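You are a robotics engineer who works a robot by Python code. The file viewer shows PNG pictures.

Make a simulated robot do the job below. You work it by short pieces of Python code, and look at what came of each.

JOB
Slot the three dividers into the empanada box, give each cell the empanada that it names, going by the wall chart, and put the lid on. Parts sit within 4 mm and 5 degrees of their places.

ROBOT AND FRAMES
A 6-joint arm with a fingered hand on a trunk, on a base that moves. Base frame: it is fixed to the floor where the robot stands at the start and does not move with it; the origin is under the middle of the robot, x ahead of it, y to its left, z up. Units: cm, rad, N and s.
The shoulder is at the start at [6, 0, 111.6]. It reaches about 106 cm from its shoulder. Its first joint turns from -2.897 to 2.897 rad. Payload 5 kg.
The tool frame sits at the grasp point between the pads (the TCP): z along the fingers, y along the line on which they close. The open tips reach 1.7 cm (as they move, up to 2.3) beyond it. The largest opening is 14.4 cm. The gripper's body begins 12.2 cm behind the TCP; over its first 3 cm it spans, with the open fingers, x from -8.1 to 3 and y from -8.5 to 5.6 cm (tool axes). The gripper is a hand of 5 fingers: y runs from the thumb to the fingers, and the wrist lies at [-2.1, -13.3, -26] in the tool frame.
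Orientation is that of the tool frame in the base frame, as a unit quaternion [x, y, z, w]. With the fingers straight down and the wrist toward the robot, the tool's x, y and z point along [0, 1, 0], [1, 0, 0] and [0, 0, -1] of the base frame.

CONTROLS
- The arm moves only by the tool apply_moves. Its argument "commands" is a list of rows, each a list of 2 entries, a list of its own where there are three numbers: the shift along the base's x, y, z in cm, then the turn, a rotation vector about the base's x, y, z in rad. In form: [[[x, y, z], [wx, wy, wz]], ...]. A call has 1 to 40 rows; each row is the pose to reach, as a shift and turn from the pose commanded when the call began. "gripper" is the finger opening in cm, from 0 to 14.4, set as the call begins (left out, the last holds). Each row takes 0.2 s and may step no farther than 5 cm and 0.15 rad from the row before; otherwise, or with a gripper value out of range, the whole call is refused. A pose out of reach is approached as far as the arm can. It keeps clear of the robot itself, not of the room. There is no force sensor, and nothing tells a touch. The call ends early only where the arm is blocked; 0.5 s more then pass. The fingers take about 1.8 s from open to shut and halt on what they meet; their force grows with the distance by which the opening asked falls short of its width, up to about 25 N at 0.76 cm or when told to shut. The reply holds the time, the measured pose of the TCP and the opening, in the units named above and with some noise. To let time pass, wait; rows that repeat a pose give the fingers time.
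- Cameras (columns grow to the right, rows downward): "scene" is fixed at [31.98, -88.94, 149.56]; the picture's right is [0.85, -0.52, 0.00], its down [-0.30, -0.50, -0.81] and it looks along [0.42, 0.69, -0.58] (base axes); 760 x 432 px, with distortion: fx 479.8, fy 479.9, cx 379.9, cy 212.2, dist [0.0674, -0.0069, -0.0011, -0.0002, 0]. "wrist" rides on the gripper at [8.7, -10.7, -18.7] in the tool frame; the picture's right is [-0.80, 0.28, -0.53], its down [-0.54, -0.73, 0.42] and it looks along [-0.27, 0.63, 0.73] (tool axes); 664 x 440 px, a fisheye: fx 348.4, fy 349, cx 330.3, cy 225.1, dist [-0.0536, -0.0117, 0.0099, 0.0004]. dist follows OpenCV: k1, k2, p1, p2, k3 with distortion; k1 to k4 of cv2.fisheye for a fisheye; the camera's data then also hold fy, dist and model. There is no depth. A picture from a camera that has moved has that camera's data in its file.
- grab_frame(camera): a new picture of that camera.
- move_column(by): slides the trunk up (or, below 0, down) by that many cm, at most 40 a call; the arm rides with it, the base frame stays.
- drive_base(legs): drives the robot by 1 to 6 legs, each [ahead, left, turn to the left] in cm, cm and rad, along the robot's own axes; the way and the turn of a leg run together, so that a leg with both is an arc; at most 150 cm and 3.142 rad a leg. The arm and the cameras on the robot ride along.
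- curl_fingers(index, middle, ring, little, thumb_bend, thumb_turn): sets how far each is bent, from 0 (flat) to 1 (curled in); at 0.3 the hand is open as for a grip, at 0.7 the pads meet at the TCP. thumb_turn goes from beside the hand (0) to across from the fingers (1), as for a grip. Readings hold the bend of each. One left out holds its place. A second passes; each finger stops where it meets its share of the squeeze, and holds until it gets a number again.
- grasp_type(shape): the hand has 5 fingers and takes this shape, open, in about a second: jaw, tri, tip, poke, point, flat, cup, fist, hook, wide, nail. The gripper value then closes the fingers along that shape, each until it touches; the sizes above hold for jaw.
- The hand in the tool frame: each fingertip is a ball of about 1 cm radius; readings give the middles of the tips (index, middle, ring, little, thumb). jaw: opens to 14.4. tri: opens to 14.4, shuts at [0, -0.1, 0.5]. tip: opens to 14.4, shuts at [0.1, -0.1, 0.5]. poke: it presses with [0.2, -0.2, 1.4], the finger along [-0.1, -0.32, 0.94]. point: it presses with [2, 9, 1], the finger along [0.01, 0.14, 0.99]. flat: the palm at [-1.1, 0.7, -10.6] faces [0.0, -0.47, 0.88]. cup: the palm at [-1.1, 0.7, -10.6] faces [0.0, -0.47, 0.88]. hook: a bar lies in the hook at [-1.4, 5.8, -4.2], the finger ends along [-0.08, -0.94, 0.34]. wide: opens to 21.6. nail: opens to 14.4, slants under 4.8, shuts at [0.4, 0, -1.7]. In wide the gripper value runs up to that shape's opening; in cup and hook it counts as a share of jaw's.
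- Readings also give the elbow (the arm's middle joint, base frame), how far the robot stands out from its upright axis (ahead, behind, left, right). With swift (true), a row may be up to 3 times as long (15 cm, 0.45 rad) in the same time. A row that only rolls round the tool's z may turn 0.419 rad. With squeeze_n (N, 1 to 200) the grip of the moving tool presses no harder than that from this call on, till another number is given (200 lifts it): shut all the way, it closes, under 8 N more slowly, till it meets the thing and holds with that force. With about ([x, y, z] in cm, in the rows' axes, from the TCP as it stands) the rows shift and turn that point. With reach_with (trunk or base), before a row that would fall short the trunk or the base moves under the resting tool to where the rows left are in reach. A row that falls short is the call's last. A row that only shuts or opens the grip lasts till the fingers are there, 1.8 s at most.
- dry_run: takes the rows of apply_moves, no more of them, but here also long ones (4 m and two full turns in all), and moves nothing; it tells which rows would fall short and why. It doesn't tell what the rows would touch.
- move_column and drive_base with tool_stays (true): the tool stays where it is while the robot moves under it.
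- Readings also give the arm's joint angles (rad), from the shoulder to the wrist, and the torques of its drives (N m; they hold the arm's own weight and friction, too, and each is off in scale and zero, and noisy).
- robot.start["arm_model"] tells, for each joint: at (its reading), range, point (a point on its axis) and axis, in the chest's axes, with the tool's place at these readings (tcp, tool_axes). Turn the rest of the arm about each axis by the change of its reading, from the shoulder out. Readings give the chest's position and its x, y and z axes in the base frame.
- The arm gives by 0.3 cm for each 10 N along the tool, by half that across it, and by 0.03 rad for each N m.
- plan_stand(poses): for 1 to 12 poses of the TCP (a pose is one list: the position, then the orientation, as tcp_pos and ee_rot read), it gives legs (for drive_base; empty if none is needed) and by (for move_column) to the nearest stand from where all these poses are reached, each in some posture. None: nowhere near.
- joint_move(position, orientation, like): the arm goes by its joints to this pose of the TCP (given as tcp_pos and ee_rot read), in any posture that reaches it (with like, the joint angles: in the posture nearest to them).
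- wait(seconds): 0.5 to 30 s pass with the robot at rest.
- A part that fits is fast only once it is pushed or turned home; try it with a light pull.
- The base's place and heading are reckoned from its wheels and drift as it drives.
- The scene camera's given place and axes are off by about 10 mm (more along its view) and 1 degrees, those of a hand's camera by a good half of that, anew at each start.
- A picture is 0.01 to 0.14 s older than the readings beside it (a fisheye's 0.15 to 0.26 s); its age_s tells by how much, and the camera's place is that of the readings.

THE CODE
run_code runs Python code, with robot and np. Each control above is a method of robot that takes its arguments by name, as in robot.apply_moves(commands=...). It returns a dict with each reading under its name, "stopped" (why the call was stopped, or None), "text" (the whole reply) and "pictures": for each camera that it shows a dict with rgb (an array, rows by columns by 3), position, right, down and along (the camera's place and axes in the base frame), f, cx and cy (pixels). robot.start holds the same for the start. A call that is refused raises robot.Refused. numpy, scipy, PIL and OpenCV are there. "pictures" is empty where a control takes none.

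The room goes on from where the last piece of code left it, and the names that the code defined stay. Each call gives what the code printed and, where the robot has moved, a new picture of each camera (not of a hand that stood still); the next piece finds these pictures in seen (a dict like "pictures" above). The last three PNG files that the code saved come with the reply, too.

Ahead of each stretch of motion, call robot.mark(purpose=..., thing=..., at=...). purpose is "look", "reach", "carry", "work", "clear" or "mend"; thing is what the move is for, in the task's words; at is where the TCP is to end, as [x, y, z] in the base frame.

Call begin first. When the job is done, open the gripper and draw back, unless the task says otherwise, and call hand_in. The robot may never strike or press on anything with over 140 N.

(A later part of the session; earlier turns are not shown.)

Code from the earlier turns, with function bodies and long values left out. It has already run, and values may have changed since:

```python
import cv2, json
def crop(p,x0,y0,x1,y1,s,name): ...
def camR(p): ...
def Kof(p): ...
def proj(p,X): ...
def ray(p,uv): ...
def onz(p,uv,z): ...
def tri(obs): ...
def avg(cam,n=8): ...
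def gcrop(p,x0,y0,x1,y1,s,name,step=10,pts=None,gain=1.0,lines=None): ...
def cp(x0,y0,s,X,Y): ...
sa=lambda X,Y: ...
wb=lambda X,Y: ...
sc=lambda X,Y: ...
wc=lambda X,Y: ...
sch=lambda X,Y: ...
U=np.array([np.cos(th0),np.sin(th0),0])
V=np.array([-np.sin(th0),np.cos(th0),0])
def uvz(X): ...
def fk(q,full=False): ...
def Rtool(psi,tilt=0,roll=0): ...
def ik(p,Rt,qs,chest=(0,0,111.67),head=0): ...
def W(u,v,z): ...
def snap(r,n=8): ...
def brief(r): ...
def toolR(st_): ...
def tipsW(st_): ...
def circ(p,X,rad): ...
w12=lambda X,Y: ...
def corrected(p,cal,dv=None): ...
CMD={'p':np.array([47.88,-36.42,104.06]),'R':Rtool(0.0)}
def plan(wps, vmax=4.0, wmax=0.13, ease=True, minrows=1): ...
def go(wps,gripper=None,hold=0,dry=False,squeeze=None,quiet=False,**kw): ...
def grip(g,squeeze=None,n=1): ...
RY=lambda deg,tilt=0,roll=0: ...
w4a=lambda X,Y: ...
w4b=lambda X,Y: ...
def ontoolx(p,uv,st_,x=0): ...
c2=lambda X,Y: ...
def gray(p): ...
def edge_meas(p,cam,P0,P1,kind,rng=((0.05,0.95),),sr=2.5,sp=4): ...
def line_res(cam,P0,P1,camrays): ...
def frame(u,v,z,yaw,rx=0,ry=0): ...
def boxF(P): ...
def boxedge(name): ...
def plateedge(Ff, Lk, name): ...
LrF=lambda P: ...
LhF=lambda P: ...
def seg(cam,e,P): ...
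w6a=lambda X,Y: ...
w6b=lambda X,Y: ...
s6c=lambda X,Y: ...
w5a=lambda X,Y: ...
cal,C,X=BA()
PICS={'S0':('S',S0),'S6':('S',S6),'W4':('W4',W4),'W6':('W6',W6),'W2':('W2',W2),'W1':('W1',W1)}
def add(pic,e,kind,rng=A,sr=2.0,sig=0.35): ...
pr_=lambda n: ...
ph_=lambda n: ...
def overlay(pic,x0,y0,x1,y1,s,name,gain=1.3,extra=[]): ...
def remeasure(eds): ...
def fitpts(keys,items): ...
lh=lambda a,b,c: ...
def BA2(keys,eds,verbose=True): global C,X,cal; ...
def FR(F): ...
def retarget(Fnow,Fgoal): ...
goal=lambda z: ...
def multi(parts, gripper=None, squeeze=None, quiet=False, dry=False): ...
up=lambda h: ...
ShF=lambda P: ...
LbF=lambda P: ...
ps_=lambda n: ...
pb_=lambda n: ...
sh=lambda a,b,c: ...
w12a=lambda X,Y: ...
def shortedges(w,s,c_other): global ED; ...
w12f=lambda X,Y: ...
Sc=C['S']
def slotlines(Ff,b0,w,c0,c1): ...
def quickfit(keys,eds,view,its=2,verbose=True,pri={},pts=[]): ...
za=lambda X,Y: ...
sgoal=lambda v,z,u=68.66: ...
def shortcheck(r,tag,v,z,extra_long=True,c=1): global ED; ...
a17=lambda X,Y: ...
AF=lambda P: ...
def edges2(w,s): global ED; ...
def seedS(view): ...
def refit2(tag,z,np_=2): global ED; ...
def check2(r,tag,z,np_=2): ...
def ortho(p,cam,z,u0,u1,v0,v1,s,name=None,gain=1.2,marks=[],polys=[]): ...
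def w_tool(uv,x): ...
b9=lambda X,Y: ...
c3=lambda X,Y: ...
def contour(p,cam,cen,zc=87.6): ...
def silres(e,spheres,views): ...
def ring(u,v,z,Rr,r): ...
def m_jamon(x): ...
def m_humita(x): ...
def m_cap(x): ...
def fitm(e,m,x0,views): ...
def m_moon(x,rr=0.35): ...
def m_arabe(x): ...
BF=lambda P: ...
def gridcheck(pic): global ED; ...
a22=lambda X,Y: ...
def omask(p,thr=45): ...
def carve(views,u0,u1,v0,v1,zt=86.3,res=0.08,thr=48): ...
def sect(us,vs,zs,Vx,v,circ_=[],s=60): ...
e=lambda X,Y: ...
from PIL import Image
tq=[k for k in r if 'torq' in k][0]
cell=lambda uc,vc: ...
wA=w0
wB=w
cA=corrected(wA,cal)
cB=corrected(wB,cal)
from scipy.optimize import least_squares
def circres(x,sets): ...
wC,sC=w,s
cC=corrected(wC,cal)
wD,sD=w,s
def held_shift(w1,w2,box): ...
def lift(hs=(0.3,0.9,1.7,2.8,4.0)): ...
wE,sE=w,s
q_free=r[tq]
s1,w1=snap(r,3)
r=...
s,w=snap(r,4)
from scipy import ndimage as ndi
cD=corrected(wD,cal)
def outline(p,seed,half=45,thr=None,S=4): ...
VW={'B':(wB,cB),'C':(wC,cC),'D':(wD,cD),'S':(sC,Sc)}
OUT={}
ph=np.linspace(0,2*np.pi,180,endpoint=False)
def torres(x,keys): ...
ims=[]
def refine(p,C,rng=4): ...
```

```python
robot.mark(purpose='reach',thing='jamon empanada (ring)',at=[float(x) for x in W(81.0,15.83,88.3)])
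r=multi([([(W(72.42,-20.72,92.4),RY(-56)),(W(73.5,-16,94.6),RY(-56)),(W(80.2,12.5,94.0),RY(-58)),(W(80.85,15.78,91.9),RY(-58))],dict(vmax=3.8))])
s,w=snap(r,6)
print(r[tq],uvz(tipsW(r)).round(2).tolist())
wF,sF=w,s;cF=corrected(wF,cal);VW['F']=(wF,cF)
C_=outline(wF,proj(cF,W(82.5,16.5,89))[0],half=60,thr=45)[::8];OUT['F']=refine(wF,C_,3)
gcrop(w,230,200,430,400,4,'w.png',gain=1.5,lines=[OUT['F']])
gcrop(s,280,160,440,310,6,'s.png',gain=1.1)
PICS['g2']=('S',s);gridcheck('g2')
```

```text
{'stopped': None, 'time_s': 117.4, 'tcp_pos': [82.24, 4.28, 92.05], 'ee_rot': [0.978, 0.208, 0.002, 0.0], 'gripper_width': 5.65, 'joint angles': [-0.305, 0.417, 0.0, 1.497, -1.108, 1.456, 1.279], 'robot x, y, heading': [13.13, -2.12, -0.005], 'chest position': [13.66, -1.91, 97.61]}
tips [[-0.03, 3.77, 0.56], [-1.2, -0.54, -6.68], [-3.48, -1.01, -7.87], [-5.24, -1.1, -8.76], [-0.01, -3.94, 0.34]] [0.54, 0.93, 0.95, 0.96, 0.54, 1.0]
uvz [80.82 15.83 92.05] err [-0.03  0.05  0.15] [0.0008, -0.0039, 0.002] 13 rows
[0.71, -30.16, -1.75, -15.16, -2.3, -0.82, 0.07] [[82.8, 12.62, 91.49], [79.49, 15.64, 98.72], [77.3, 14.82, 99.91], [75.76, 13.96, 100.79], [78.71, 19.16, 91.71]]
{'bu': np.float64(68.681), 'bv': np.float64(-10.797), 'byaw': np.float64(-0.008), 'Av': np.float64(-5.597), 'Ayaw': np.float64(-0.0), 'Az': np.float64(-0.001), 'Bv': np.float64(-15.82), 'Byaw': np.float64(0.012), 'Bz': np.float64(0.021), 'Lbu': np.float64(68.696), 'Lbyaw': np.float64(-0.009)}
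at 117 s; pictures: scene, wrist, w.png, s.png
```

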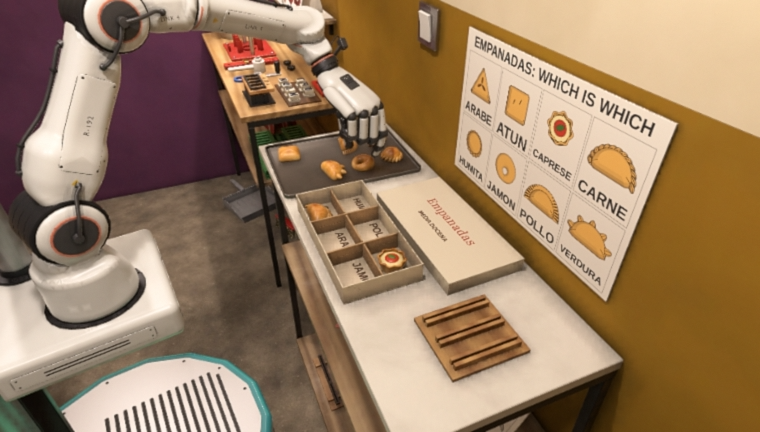

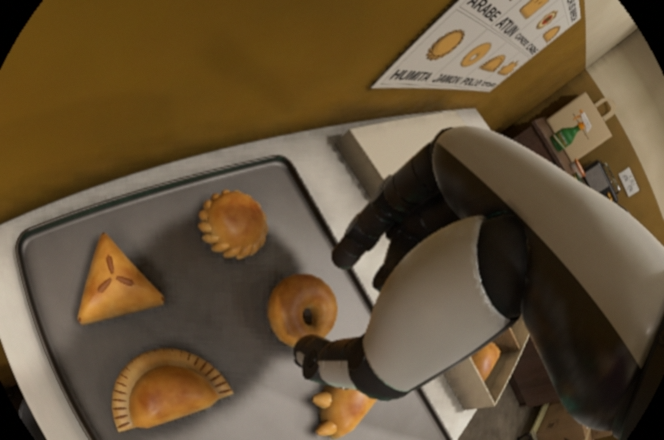

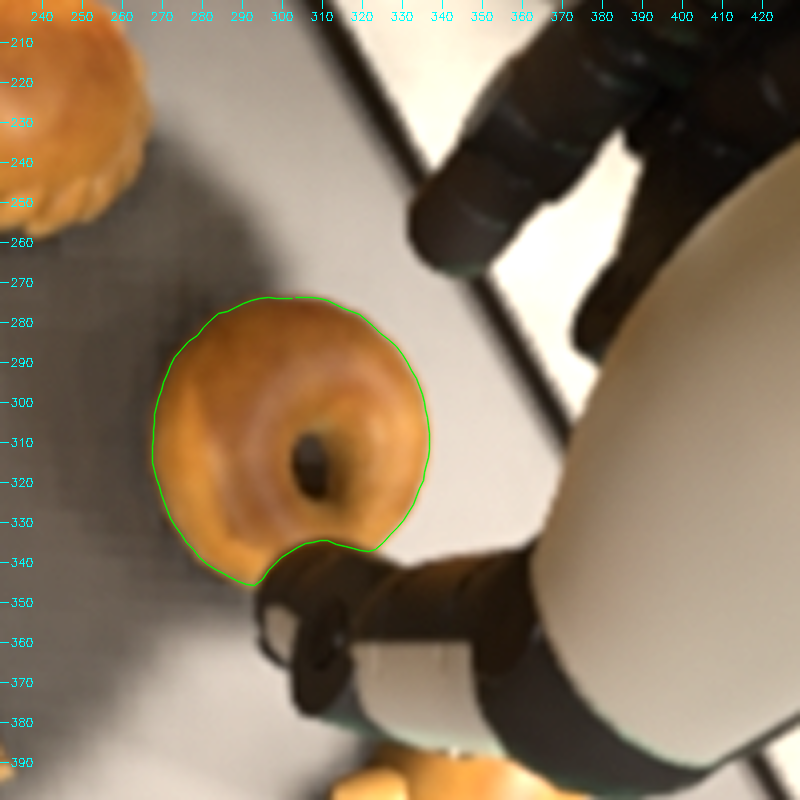

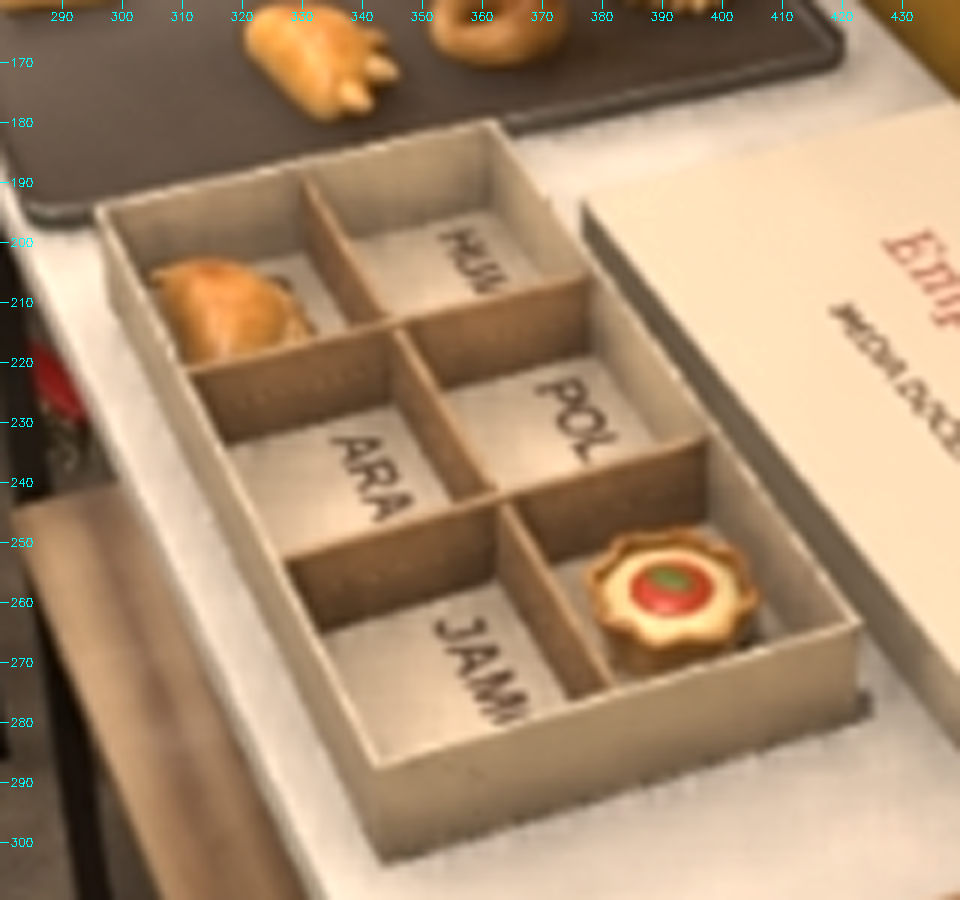

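```python
O=OUT['F'];OUT['F']=O[~((O[:,0]>291)&(O[:,0]<325)&(O[:,1]>328))]
f=least_squares(torres,[81.1,15.8,87.7,1.6,1.3],args=('BCDSF',),loss='soft_l1',f_scale=0.05);print(f.x.round(2))
g=least_squares(lambda x:torres([x[0],x[1],87.72,x[2],1.35],'F'),[81,15.8,1.5],loss='soft_l1',f_scale=0.05);print(g.x.round(2))
cu,cv=(f.x[:2]+g.x[:2])/2
r=go([(W(cu+0.03,cv-0.08,88.28),RY(-58))],vmax=1.3,gripper=6.7)
T=uvz(tipsW(r));mid=(T[0]+T[4])/2;print(r[tq],T.round(2).tolist(),'mid',mid.round(2),cu,cv)
e=mid[:2]-[cu,cv];lat=e@np.array([0.848,0.53]);print('lateral',lat)
if abs(lat)<0.2 and np.hypot(*e)<0.3:
    r=grip(0,squeeze=8)
    r=robot.wait(seconds=0.8);brief(r)
    print(r[tq],uvz(tipsW(r)).round(2).tolist())
s,w=snap(r,4)
gcrop(w,230,200,430,400,4,'w.png',gain=1.5)
gcrop(s,310,110,430,200,8,'s.png',gain=1.1)
```

```text
[80.97 15.83 87.77  1.48  1.33]
[80.88 15.79  1.5 ]
{'stopped': None, 'time_s': 118.9, 'tcp_pos': [82.45, 4.2, 88.33], 'ee_rot': [0.978, 0.208, 0.002, 0.001], 'gripper_width': 6.66, 'joint angles': [-0.304, 0.454, 0.0, 1.541, -1.101, 1.377, 1.361], 'robot x, y, heading': [13.13, -2.12, -0.005], 'chest position': [13.67, -1.9, 97.61]}
tips [[-0.01, 4.3, 0.48], [-1.2, -0.54, -6.68], [-3.48, -1.01, -7.87], [-5.24, -1.1, -8.76], [0.02, -4.52, 0.28]] [0.51, 0.93, 0.95, 0.96, 0.52, 1.0]
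uvz [81.04 15.78 88.33] err [0.08 0.04 0.05] [-0.0011, -0.0043, 0.002] 5 rows
[0.87, -30.18, -1.93, -15.33, -2.25, -0.73, 0.1] [[83.32, 12.13, 87.86], [79.7, 15.6, 95.0], [77.52, 14.78, 96.18], [75.97, 13.93, 97.07], [78.65, 19.61, 88.04]] mid [80.98 15.87 87.95] 80.92817025099453 15.80830878262201
lateral 0.07984128608075326
{'stopped': None, 'time_s': 120.2, 'tcp_pos': [82.44, 4.2, 88.36], 'ee_rot': [0.978, 0.208, 0.002, 0.001], 'gripper_width': 5.3, 'joint angles': [-0.304, 0.454, 0.0, 1.541, -1.101, 1.377, 1.361], 'robot x, y, heading': [13.13, -2.12, -0.005], 'chest position': [13.66, -1.9, 97.61]}
tips [[-0.02, 3.62, 0.69], [-1.25, -0.64, -7.56], [-3.52, -0.99, -8.54], [-5.1, -1.01, -9.4], [-0.03, -3.83, 0.42]] [0.54, 0.97, 0.98, 0.99, 0.56, 1.0]
{'stopped': None, 'time_s': 121.0, 'tcp_pos': [82.45, 4.19, 88.35], 'ee_rot': [0.978, 0.208, 0.002, 0.001], 'gripper_width': 5.36, 'joint angles': [-0.304, 0.454, 0.0, 1.541, -1.101, 1.377, 1.361], 'robot x, y, heading': [13.13, -2.12, -0.005], 'chest position': [13.67, -1.9, 97.61]}
tips [[-0.02, 3.62, 0.69], [-1.21, -0.31, -8.24], [-3.46, -0.74, -9.26], [-5.2, -0.75, -10.08], [-0.03, -3.83, 0.42]] [0.54, 1.0, 1.0, 1.0, 0.55, 1.0]
[1.01, -30.21, -1.78, -14.76, -2.08, -0.52, 0.1] [[82.95, 12.69, 87.67], [79.81, 15.39, 96.58], [77.67, 14.56, 97.6], [76.19, 13.64, 98.41], [78.98, 18.99, 87.92]]
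at 121 s; pictures: scene, wrist, w.png, s.png
```

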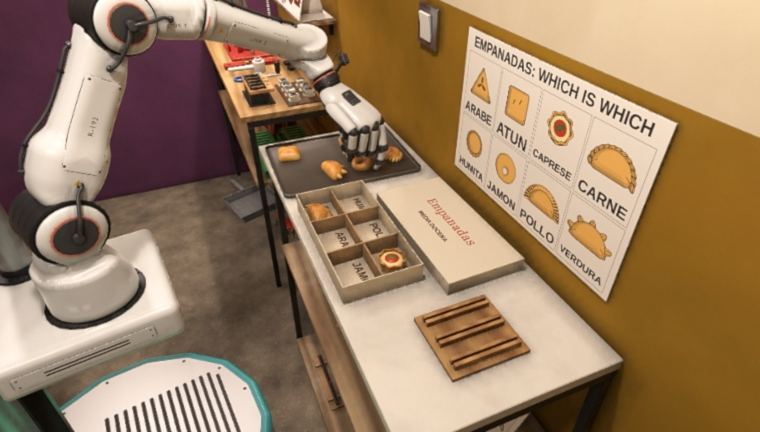

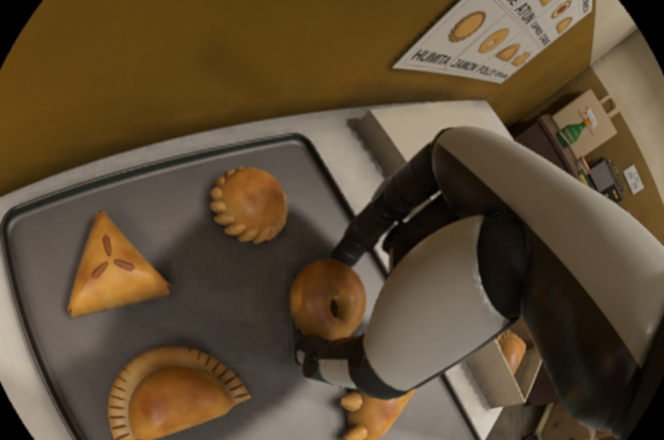

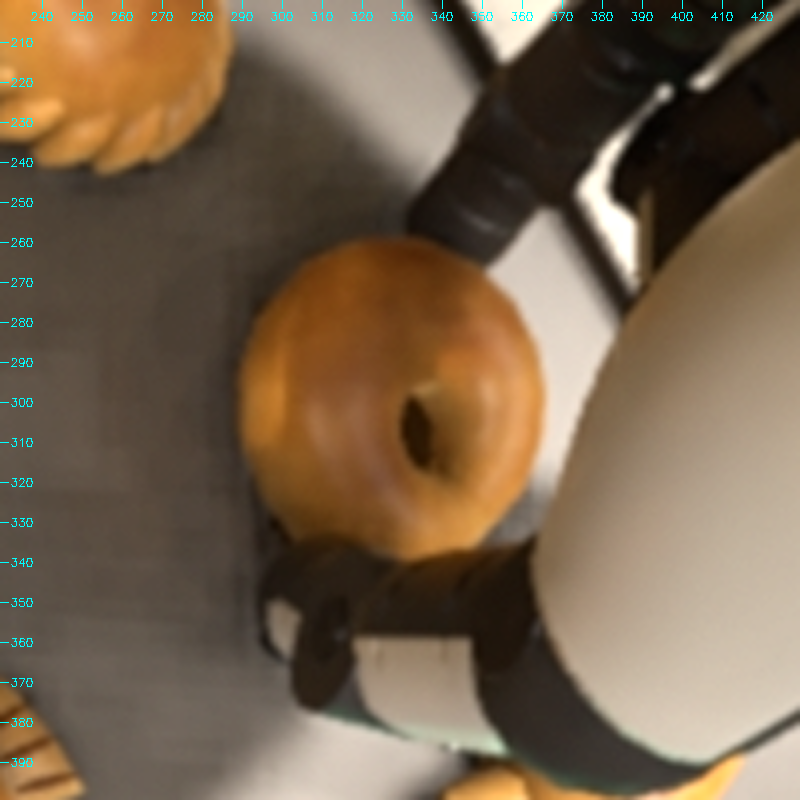

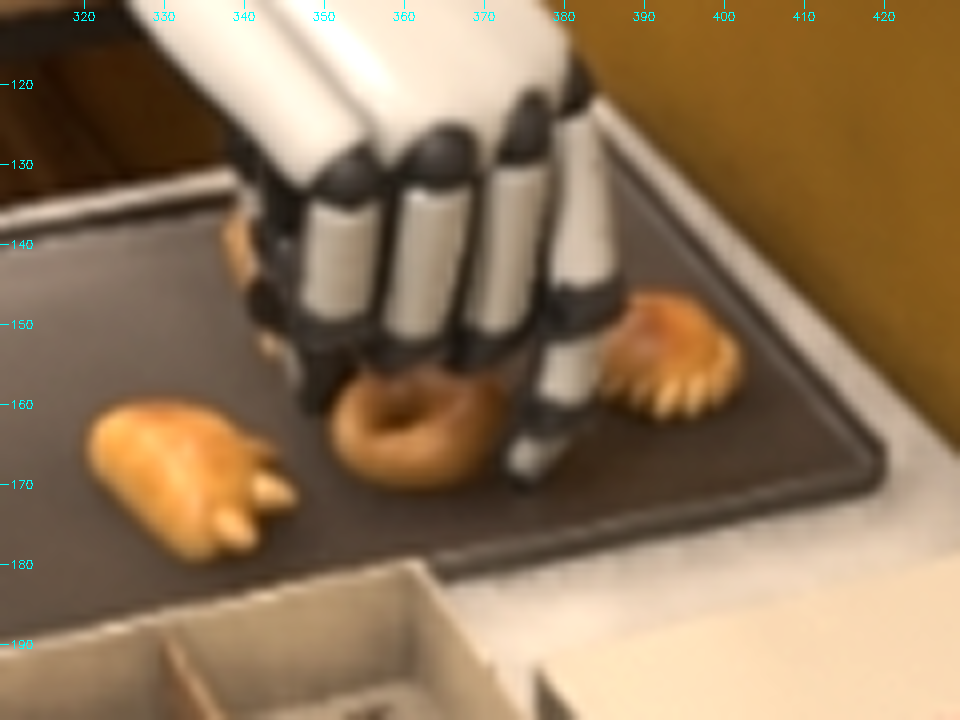

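```python
wG,sG=w,s;cG=corrected(wG,cal)
tgt=W(64.78,-21.1,92.7)
robot.mark(purpose='carry',thing='jamon empanada (ring)',at=[float(x) for x in W(64.78,-21.1,90.6)])
r=lift()
w=avg('wrist',2)
hs=held_shift(wG,w,(292,258,368,340));print(hs)
if abs(hs[0])<=3 and abs(hs[1])<=3 and hs[2]>0.7 and r['gripper_width']>5.0:
    r=multi([([(W(79.6,12.5,93.9),RY(-58)),(W(66.3,-17.6,94.1),RY(-58)),(tgt,RY(-58))],dict(vmax=3.6))])
s,w=snap(r,6)
print(r[tq],uvz(tipsW(r)).round(2).tolist())
print(held_shift(wG,w,(292,258,368,340)))
gcrop(w,230,180,430,420,4,'w.png',gain=1.5)
gcrop(s,300,200,420,310,8,'s.png',gain=1.1)
cw=corrected(w,cal)
ortho(w,cw,89.95,58,72,-28,-13,50,'o.png',gain=1.4,polys=[cell(64.75,-21.03)],marks=uvz(tipsW(r))[[0,4],:2])
```

```text
{'stopped': None, 'time_s': 122.5, 'tcp_pos': [82.45, 4.21, 92.24], 'ee_rot': [0.978, 0.208, 0.002, 0.0], 'gripper_width': 5.36, 'joint angles': [-0.304, 0.421, 0.0, 1.487, -1.11, 1.461, 1.271], 'robot x, y, heading': [13.13, -2.12, -0.005], 'chest position': [13.67, -1.9, 97.6]}
tips [[-0.04, 3.81, 0.64], [-1.21, -0.31, -8.24], [-3.46, -0.74, -9.26], [-5.2, -0.75, -10.08], [-0.03, -3.83, 0.42]] [0.54, 1.0, 1.0, 1.0, 0.55, 1.0]
(np.int64(1), np.int64(0), 0.6987335085868835)
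[0.54, -29.88, -1.49, -15.78, -2.48, -0.82, 0.18] [[83.03, 12.54, 91.6], [79.81, 15.39, 100.47], [77.68, 14.56, 101.49], [76.19, 13.64, 102.3], [78.97, 19.01, 91.82]]
(np.int64(1), np.int64(0), 0.6993079781532288)
at 122 s; pictures: scene, wrist, w.png, s.png, o.png
```

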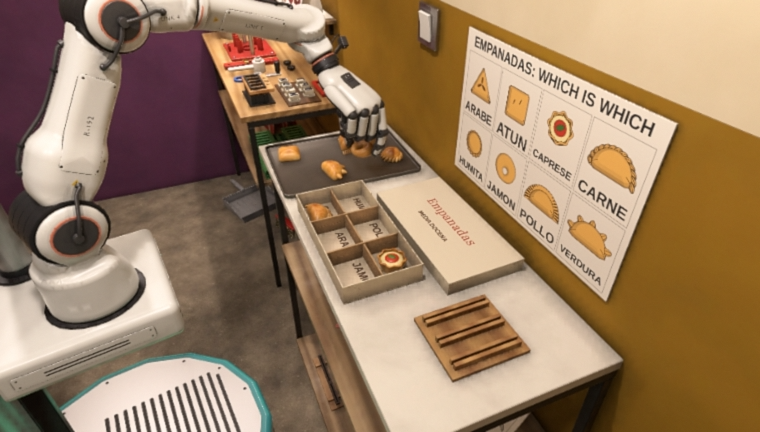

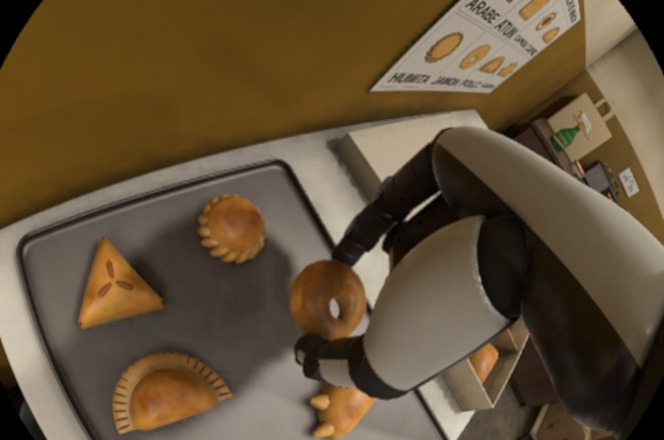

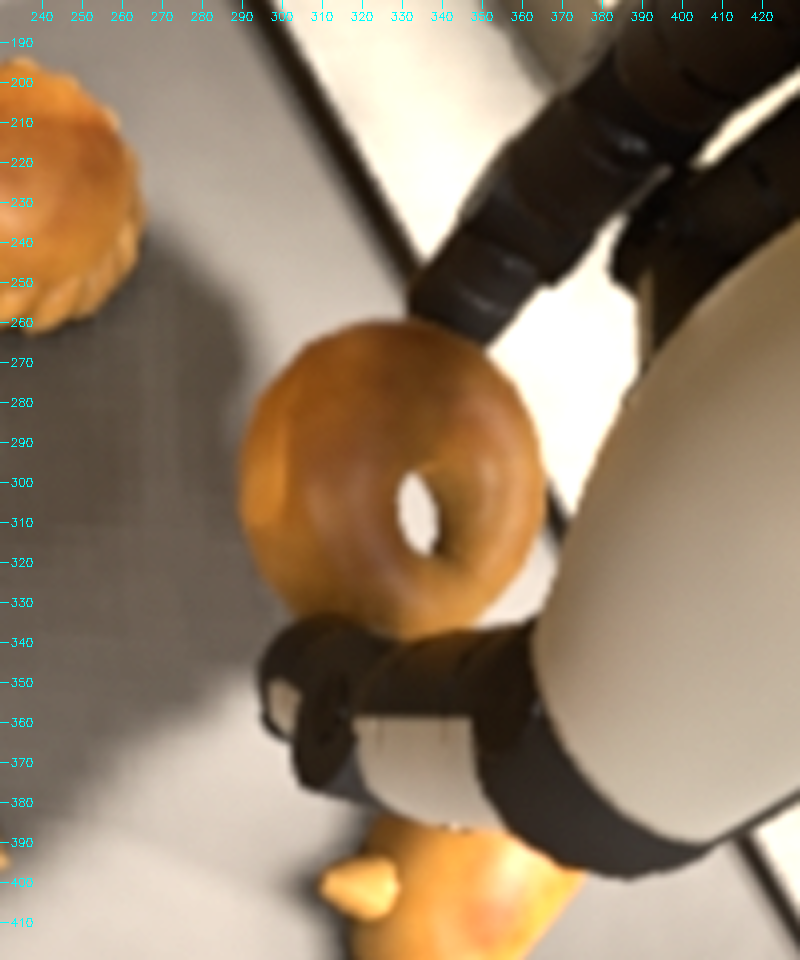

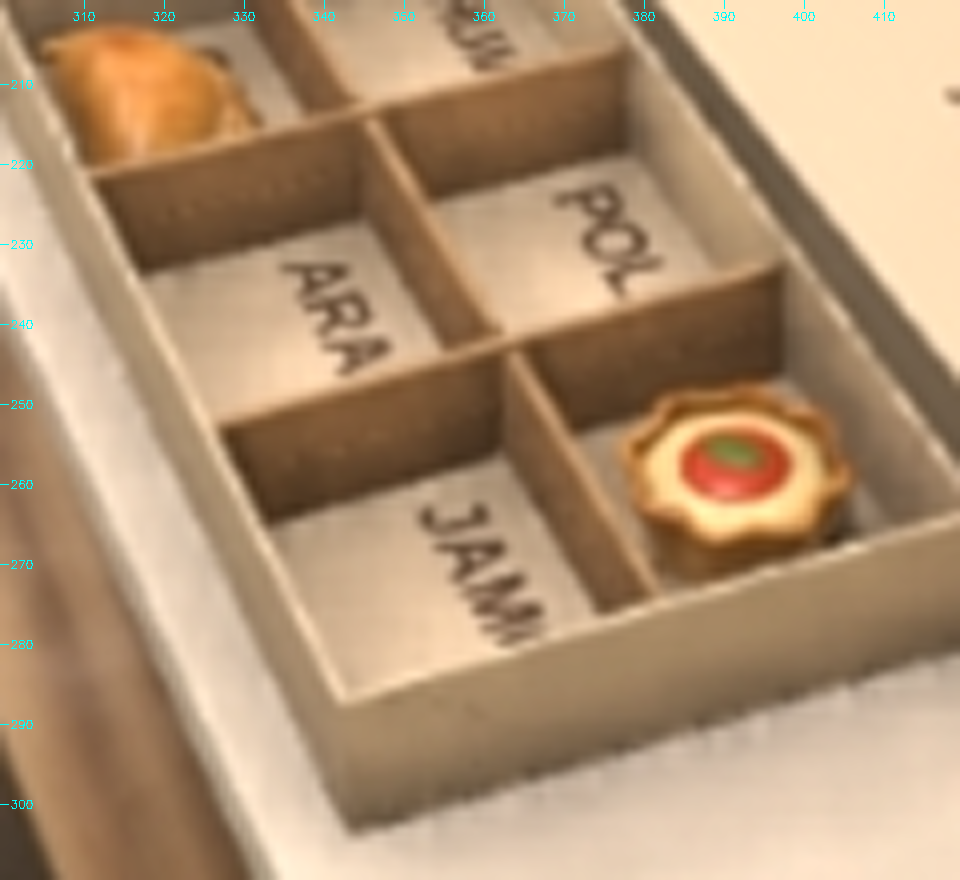

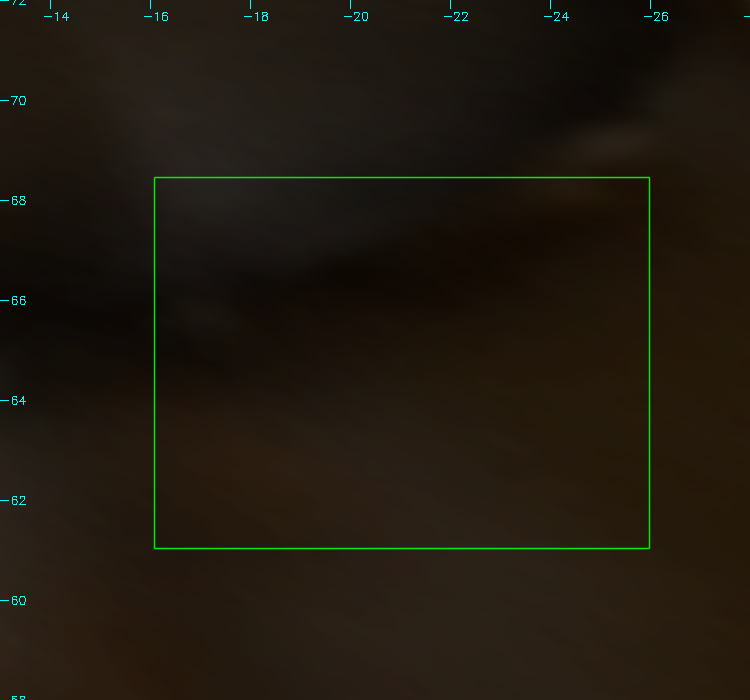

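```python
r=multi([([(W(79.6,12.5,93.9),RY(-58)),(W(66.3,-17.6,94.1),RY(-58)),(tgt,RY(-58))],dict(vmax=3.6))])
s,w=snap(r,6)
print(r[tq],uvz(tipsW(r)).round(2).tolist())
print(held_shift(wG,w,(292,258,368,340)))
gcrop(w,230,180,430,420,4,'w.png',gain=1.5)
gcrop(s,300,200,420,310,8,'s.png',gain=1.1)
cw=corrected(w,cal)
ortho(w,cw,89.95,58,72,-28,-13,50,'o.png',gain=1.4,polys=[cell(64.75,-21.03)],marks=uvz(tipsW(r))[[0,4],:2])
```

```text
{'stopped': None, 'time_s': 126.0, 'tcp_pos': [61.15, -30.23, 92.62], 'ee_rot': [0.978, 0.207, -0.001, 0.0], 'gripper_width': 5.47, 'joint angles': [0.456, -0.122, 0.0, 2.147, -0.859, 0.817, 0.901], 'robot x, y, heading': [13.13, -2.12, -0.005], 'chest position': [13.62, -1.91, 97.53]}
tips [[-0.01, 3.66, 0.6], [-1.21, -0.31, -8.24], [-3.61, -0.56, -9.28], [-5.2, -0.75, -10.08], [0.08, -3.82, 0.35]] [0.54, 1.0, 1.0, 1.0, 0.55, 1.0]
uvz [ 64.8  -21.31  92.62] err [-0.01 -0.21 -0.08] [-0.0004, 0.002, 0.0] 13 rows
[0.29, -17.87, -2.0, -17.12, -1.51, -1.33, 0.09] [[66.73, -24.42, 92.02], [63.62, -21.68, 100.86], [61.46, -22.74, 101.91], [60.01, -23.43, 102.71], [62.84, -18.03, 92.27]]
(np.int64(0), np.int64(1), 0.7140501737594604)
at 126 s; pictures: scene, wrist, w.png, s.png, o.png
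```

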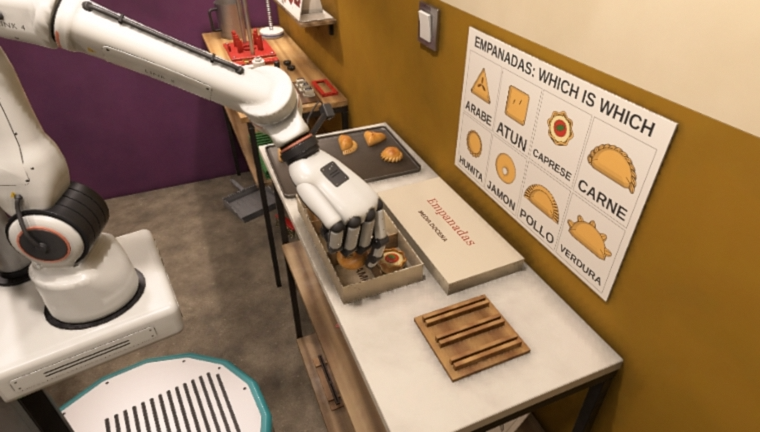

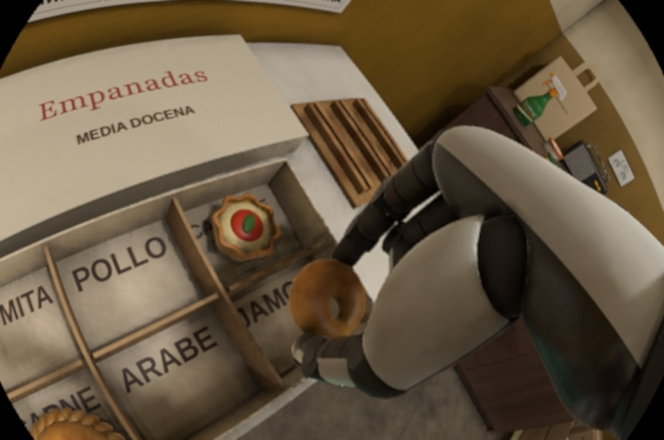

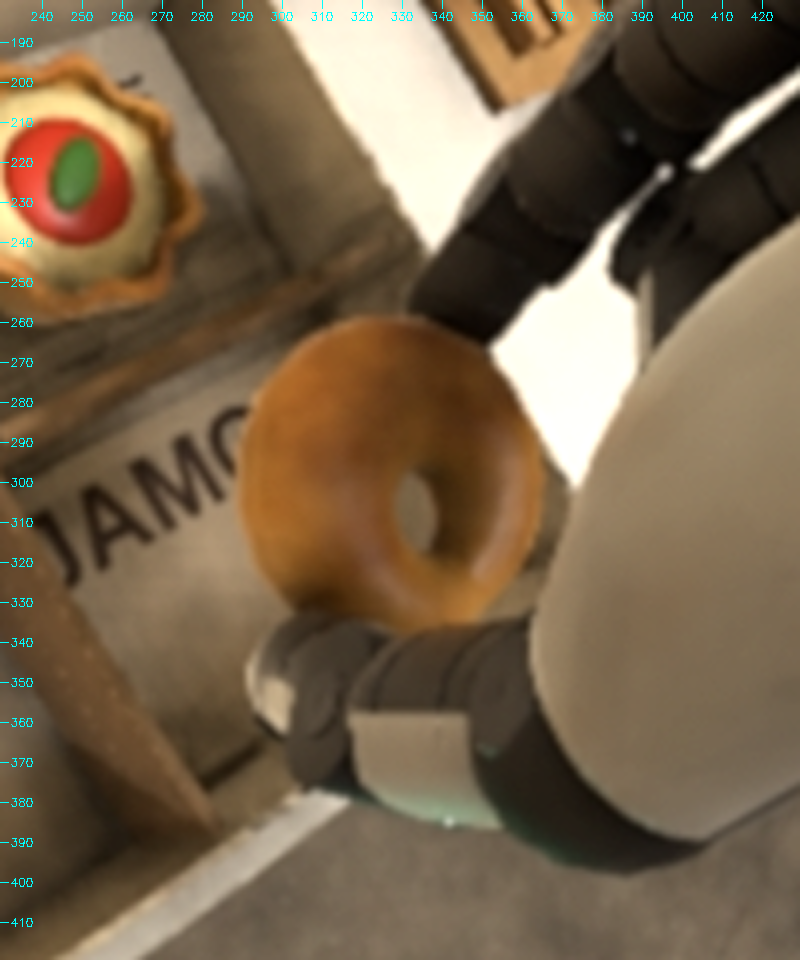

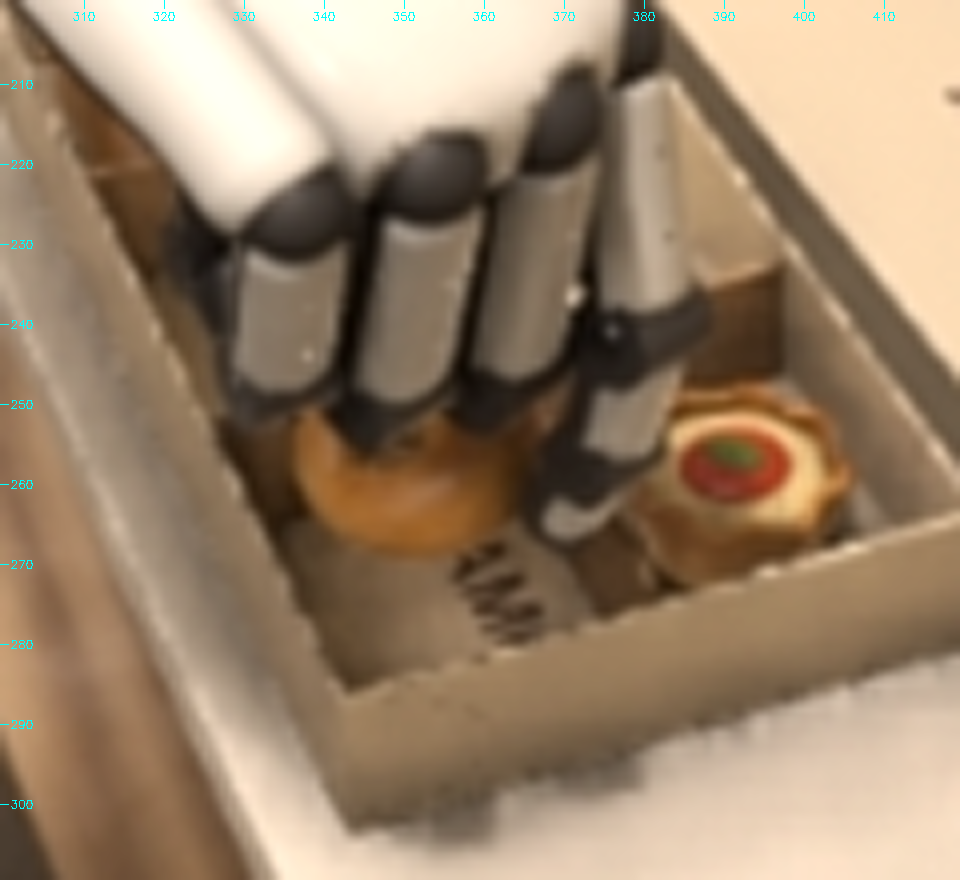

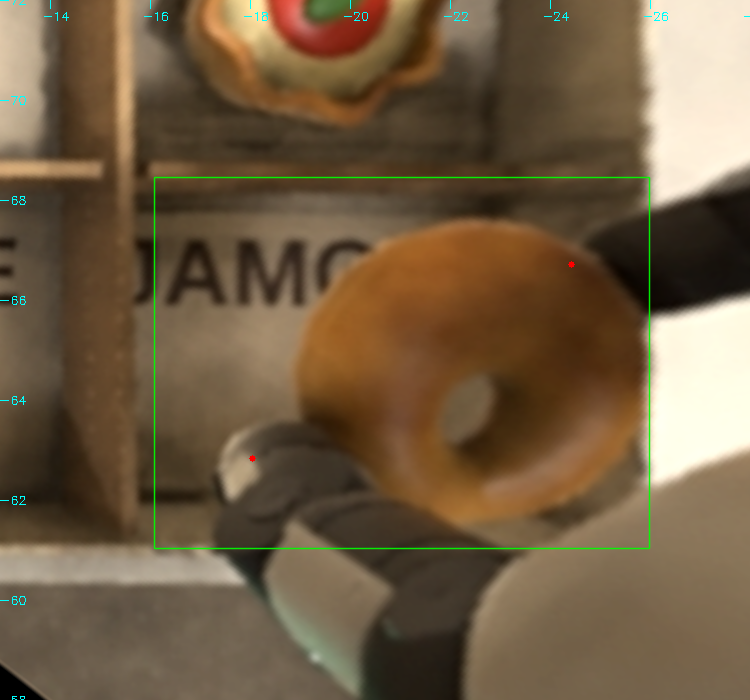

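```python
wH,sH,cH=w,s,cw
def boxpolys(bu=68.68,bv=-10.80,yaw=-0.008):
    c,s_=np.cos(yaw),np.sin(yaw);f=lambda a,b:(bu+c*a-s_*b,bv+s_*a+c*b)
    return [[f(a*sx,b*sy) for sx,sy in((1,1),(1,-1),(-1,-1),(-1,1),(1,1))] for a,b in((7.55,15.25),(7.75,15.45))]
ims=[]
for p_ in (wE,wH):
    c_=corrected(p_,cal);print(uvz(c_['position']),p_['state']['tcp_pos'],p_['state']['ee_rot'],p_.get('age_s'))
    ims.append(ortho(p_,c_,90.16,59,79,-28,2,32,None,gain=1.5,polys=boxpolys()))
Image.fromarray(np.vstack(ims)).save('o.png')
print(cal)
```

```text
[[ 73.49  -6.89 111.16]] [68.72, -30.68, 92.89] [0.975, 0.223, -0.001, 0.0] 0.189
[[ 66.34  -7.31 110.74]] [61.15, -30.23, 92.62] [0.978, 0.207, -0.001, 0.0] 0.195
[-0.88  0.33  0.95  0.01  0.    0.   -0.1   0.27  0.43 -0.    0.01  0.  ]
at 126 s; pictures: o.png
```

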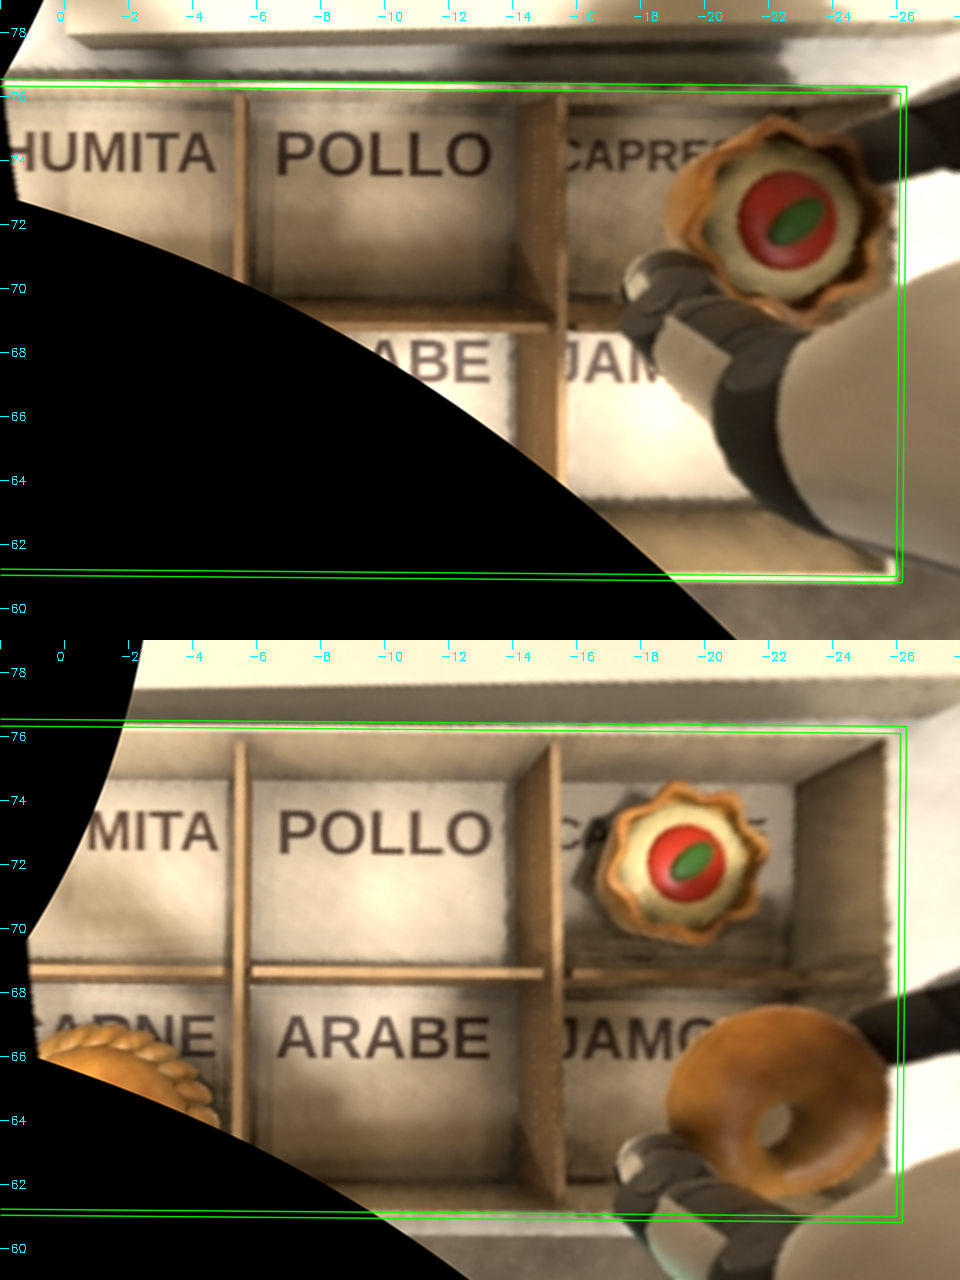

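```python
r=go([(W(64.76,-20.9,90.75),RY(-58))],vmax=1.0)
print(r[tq],uvz(tipsW(r)).round(2).tolist())
P_=uvz(np.array(r['tcp_pos']))[0]
if abs(P_[2]-90.75)<0.25 and abs(P_[1]+21.0)<0.3:
    robot.mark(purpose='clear',thing='jamon empanada (ring)',at=[float(x) for x in CMD['p']])
    r=grip(5.95,n=3)
s,w=snap(r,4)
print(r[tq],uvz(tipsW(r)).round(2).tolist())
gcrop(w,230,180,430,420,4,'w.png',gain=1.5)
gcrop(s,300,200,420,310,8,'s.png',gain=1.1)
```

```text
{'stopped': None, 'time_s': 127.2, 'tcp_pos': [61.24, -29.77, 90.65], 'ee_rot': [0.979, 0.206, -0.001, 0.0], 'gripper_width': 5.47, 'joint angles': [0.449, -0.101, 0.0, 2.176, -0.888, 0.773, 0.97], 'robot x, y, heading': [13.13, -2.12, -0.005], 'chest position': [13.62, -1.91, 97.53]}
tips [[-0.01, 3.66, 0.6], [-1.21, -0.31, -8.24], [-3.61, -0.56, -9.28], [-5.2, -0.75, -10.08], [0.08, -3.82, 0.35]] [0.54, 1.0, 1.0, 1.0, 0.55, 1.0]
uvz [ 64.82 -20.84  90.65] err [ 0.07  0.05 -0.1 ] [-0.0004, 0.002, -0.0023] 4 rows
[0.16, -18.43, -1.9, -16.28, -1.56, -1.46, 0.18] [[66.75, -23.96, 90.05], [63.65, -21.21, 98.89], [61.48, -22.27, 99.94], [60.03, -22.95, 100.74], [62.87, -17.56, 90.3]]
{'stopped': None, 'time_s': 128.5, 'tcp_pos': [61.25, -29.77, 90.69], 'ee_rot': [0.978, 0.208, -0.001, 0.0], 'gripper_width': 5.95, 'joint angles': [0.449, -0.103, 0.0, 2.176, -0.888, 0.775, 0.969], 'robot x, y, heading': [13.13, -2.12, -0.005], 'chest position': [13.62, -1.91, 97.53]}
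tips [[0.02, 4.01, 0.64], [-1.27, -0.47, -6.84], [-3.61, -0.92, -8.15], [-5.22, -1.11, -9.02], [-0.04, -4.08, 0.39]] [0.53, 0.94, 0.96, 0.98, 0.54, 1.0]
[0.7, -17.78, -1.85, -15.79, -1.35, -1.36, 0.05] [[66.98, -24.23, 90.05], [63.52, -21.12, 97.53], [61.3, -21.98, 98.85], [59.84, -22.67, 99.72], [62.63, -17.41, 90.3]]
at 129 s; pictures: scene, wrist, w.png, s.png
```

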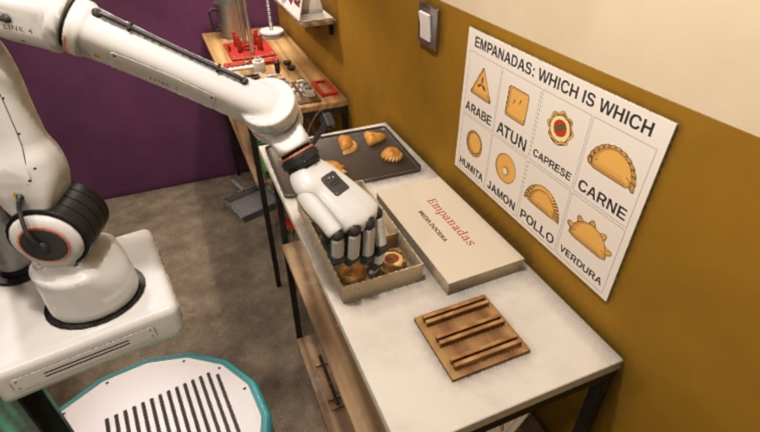

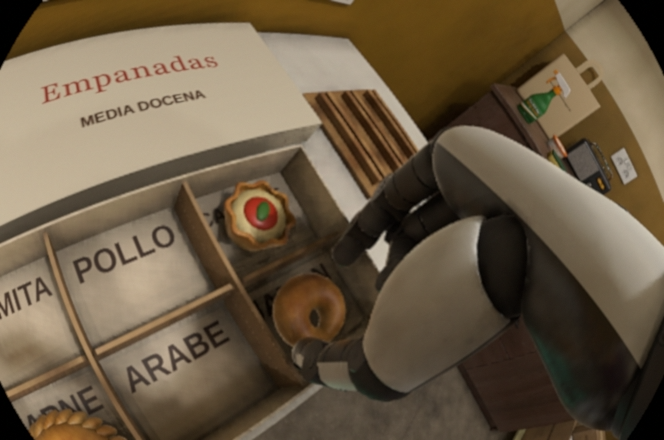

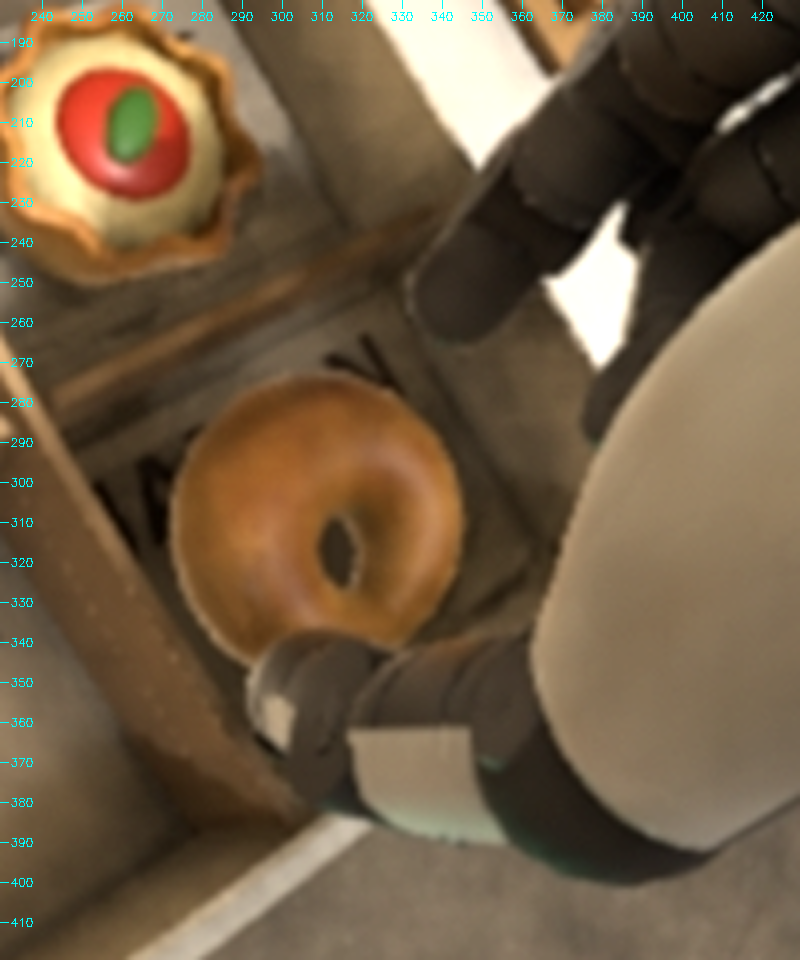

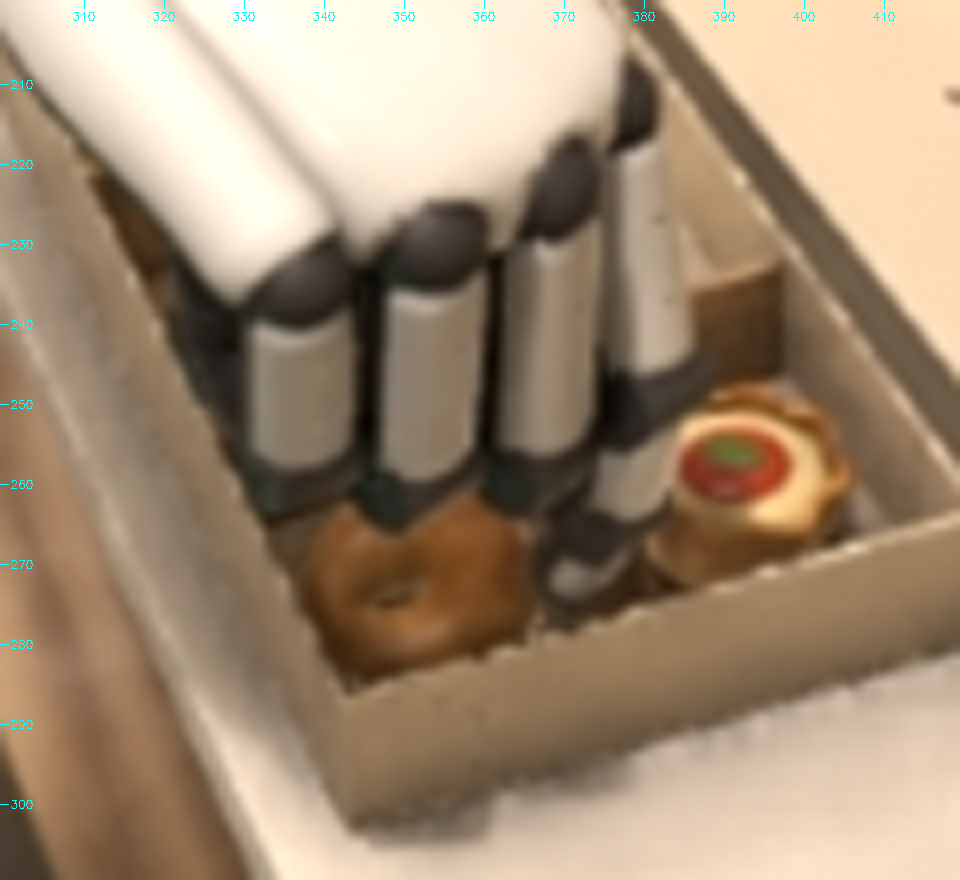

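```python
VW['G']=(wG,cG);VW['A']=(wA,cA)
def sheet(X,keys,name,rad=4.8,size=400,pts=None,lines=None,gain=1.35):
    ims=[]
    for k in keys:
        p_,c_=VW[k];q=proj(c_,X)[0];dist=np.linalg.norm(X-c_['position']);h=int(rad/dist*c_['f'])
        pad=dict(p_);pad['rgb']=np.pad(p_['rgb'],((100,100),(100,100),(0,0)))
        x0,y0=int(q[0])-h+100,int(q[1])-h+100
        gcrop(pad,x0,y0,x0+2*h,y0+2*h,size/(2*h),'t.png',step=0,gain=gain,pts=None if pts is None else proj(c_,pts)+100,lines=None if lines is None else [proj(c_,L)+100 for L in lines])
        im=cv2.resize(np.array(Image.open('t.png')),(size,size));cv2.putText(im,k,(5,20),0,0.7,(0,255,255),2);ims.append(im)
    n=3 if len(ims)>4 else 2
    while len(ims)%n: ims.append(np.zeros_like(ims[0]))
    Image.fromarray(np.vstack([np.hstack(ims[i:i+n]) for i in range(0,len(ims),n)])).save(name)
sheet(W(89.5,16.9,87.4),'BCDFGS','a.png',rad=4.0)
sheet(W(88.7,27.7,87.4),'ACDFGS','b.png',rad=5)
sheet(W(81.2,27.9,87.2),'ABDFGS','c.png',rad=5.6)
```

```text
at 129 s; pictures: b.png, t.png, c.png
```

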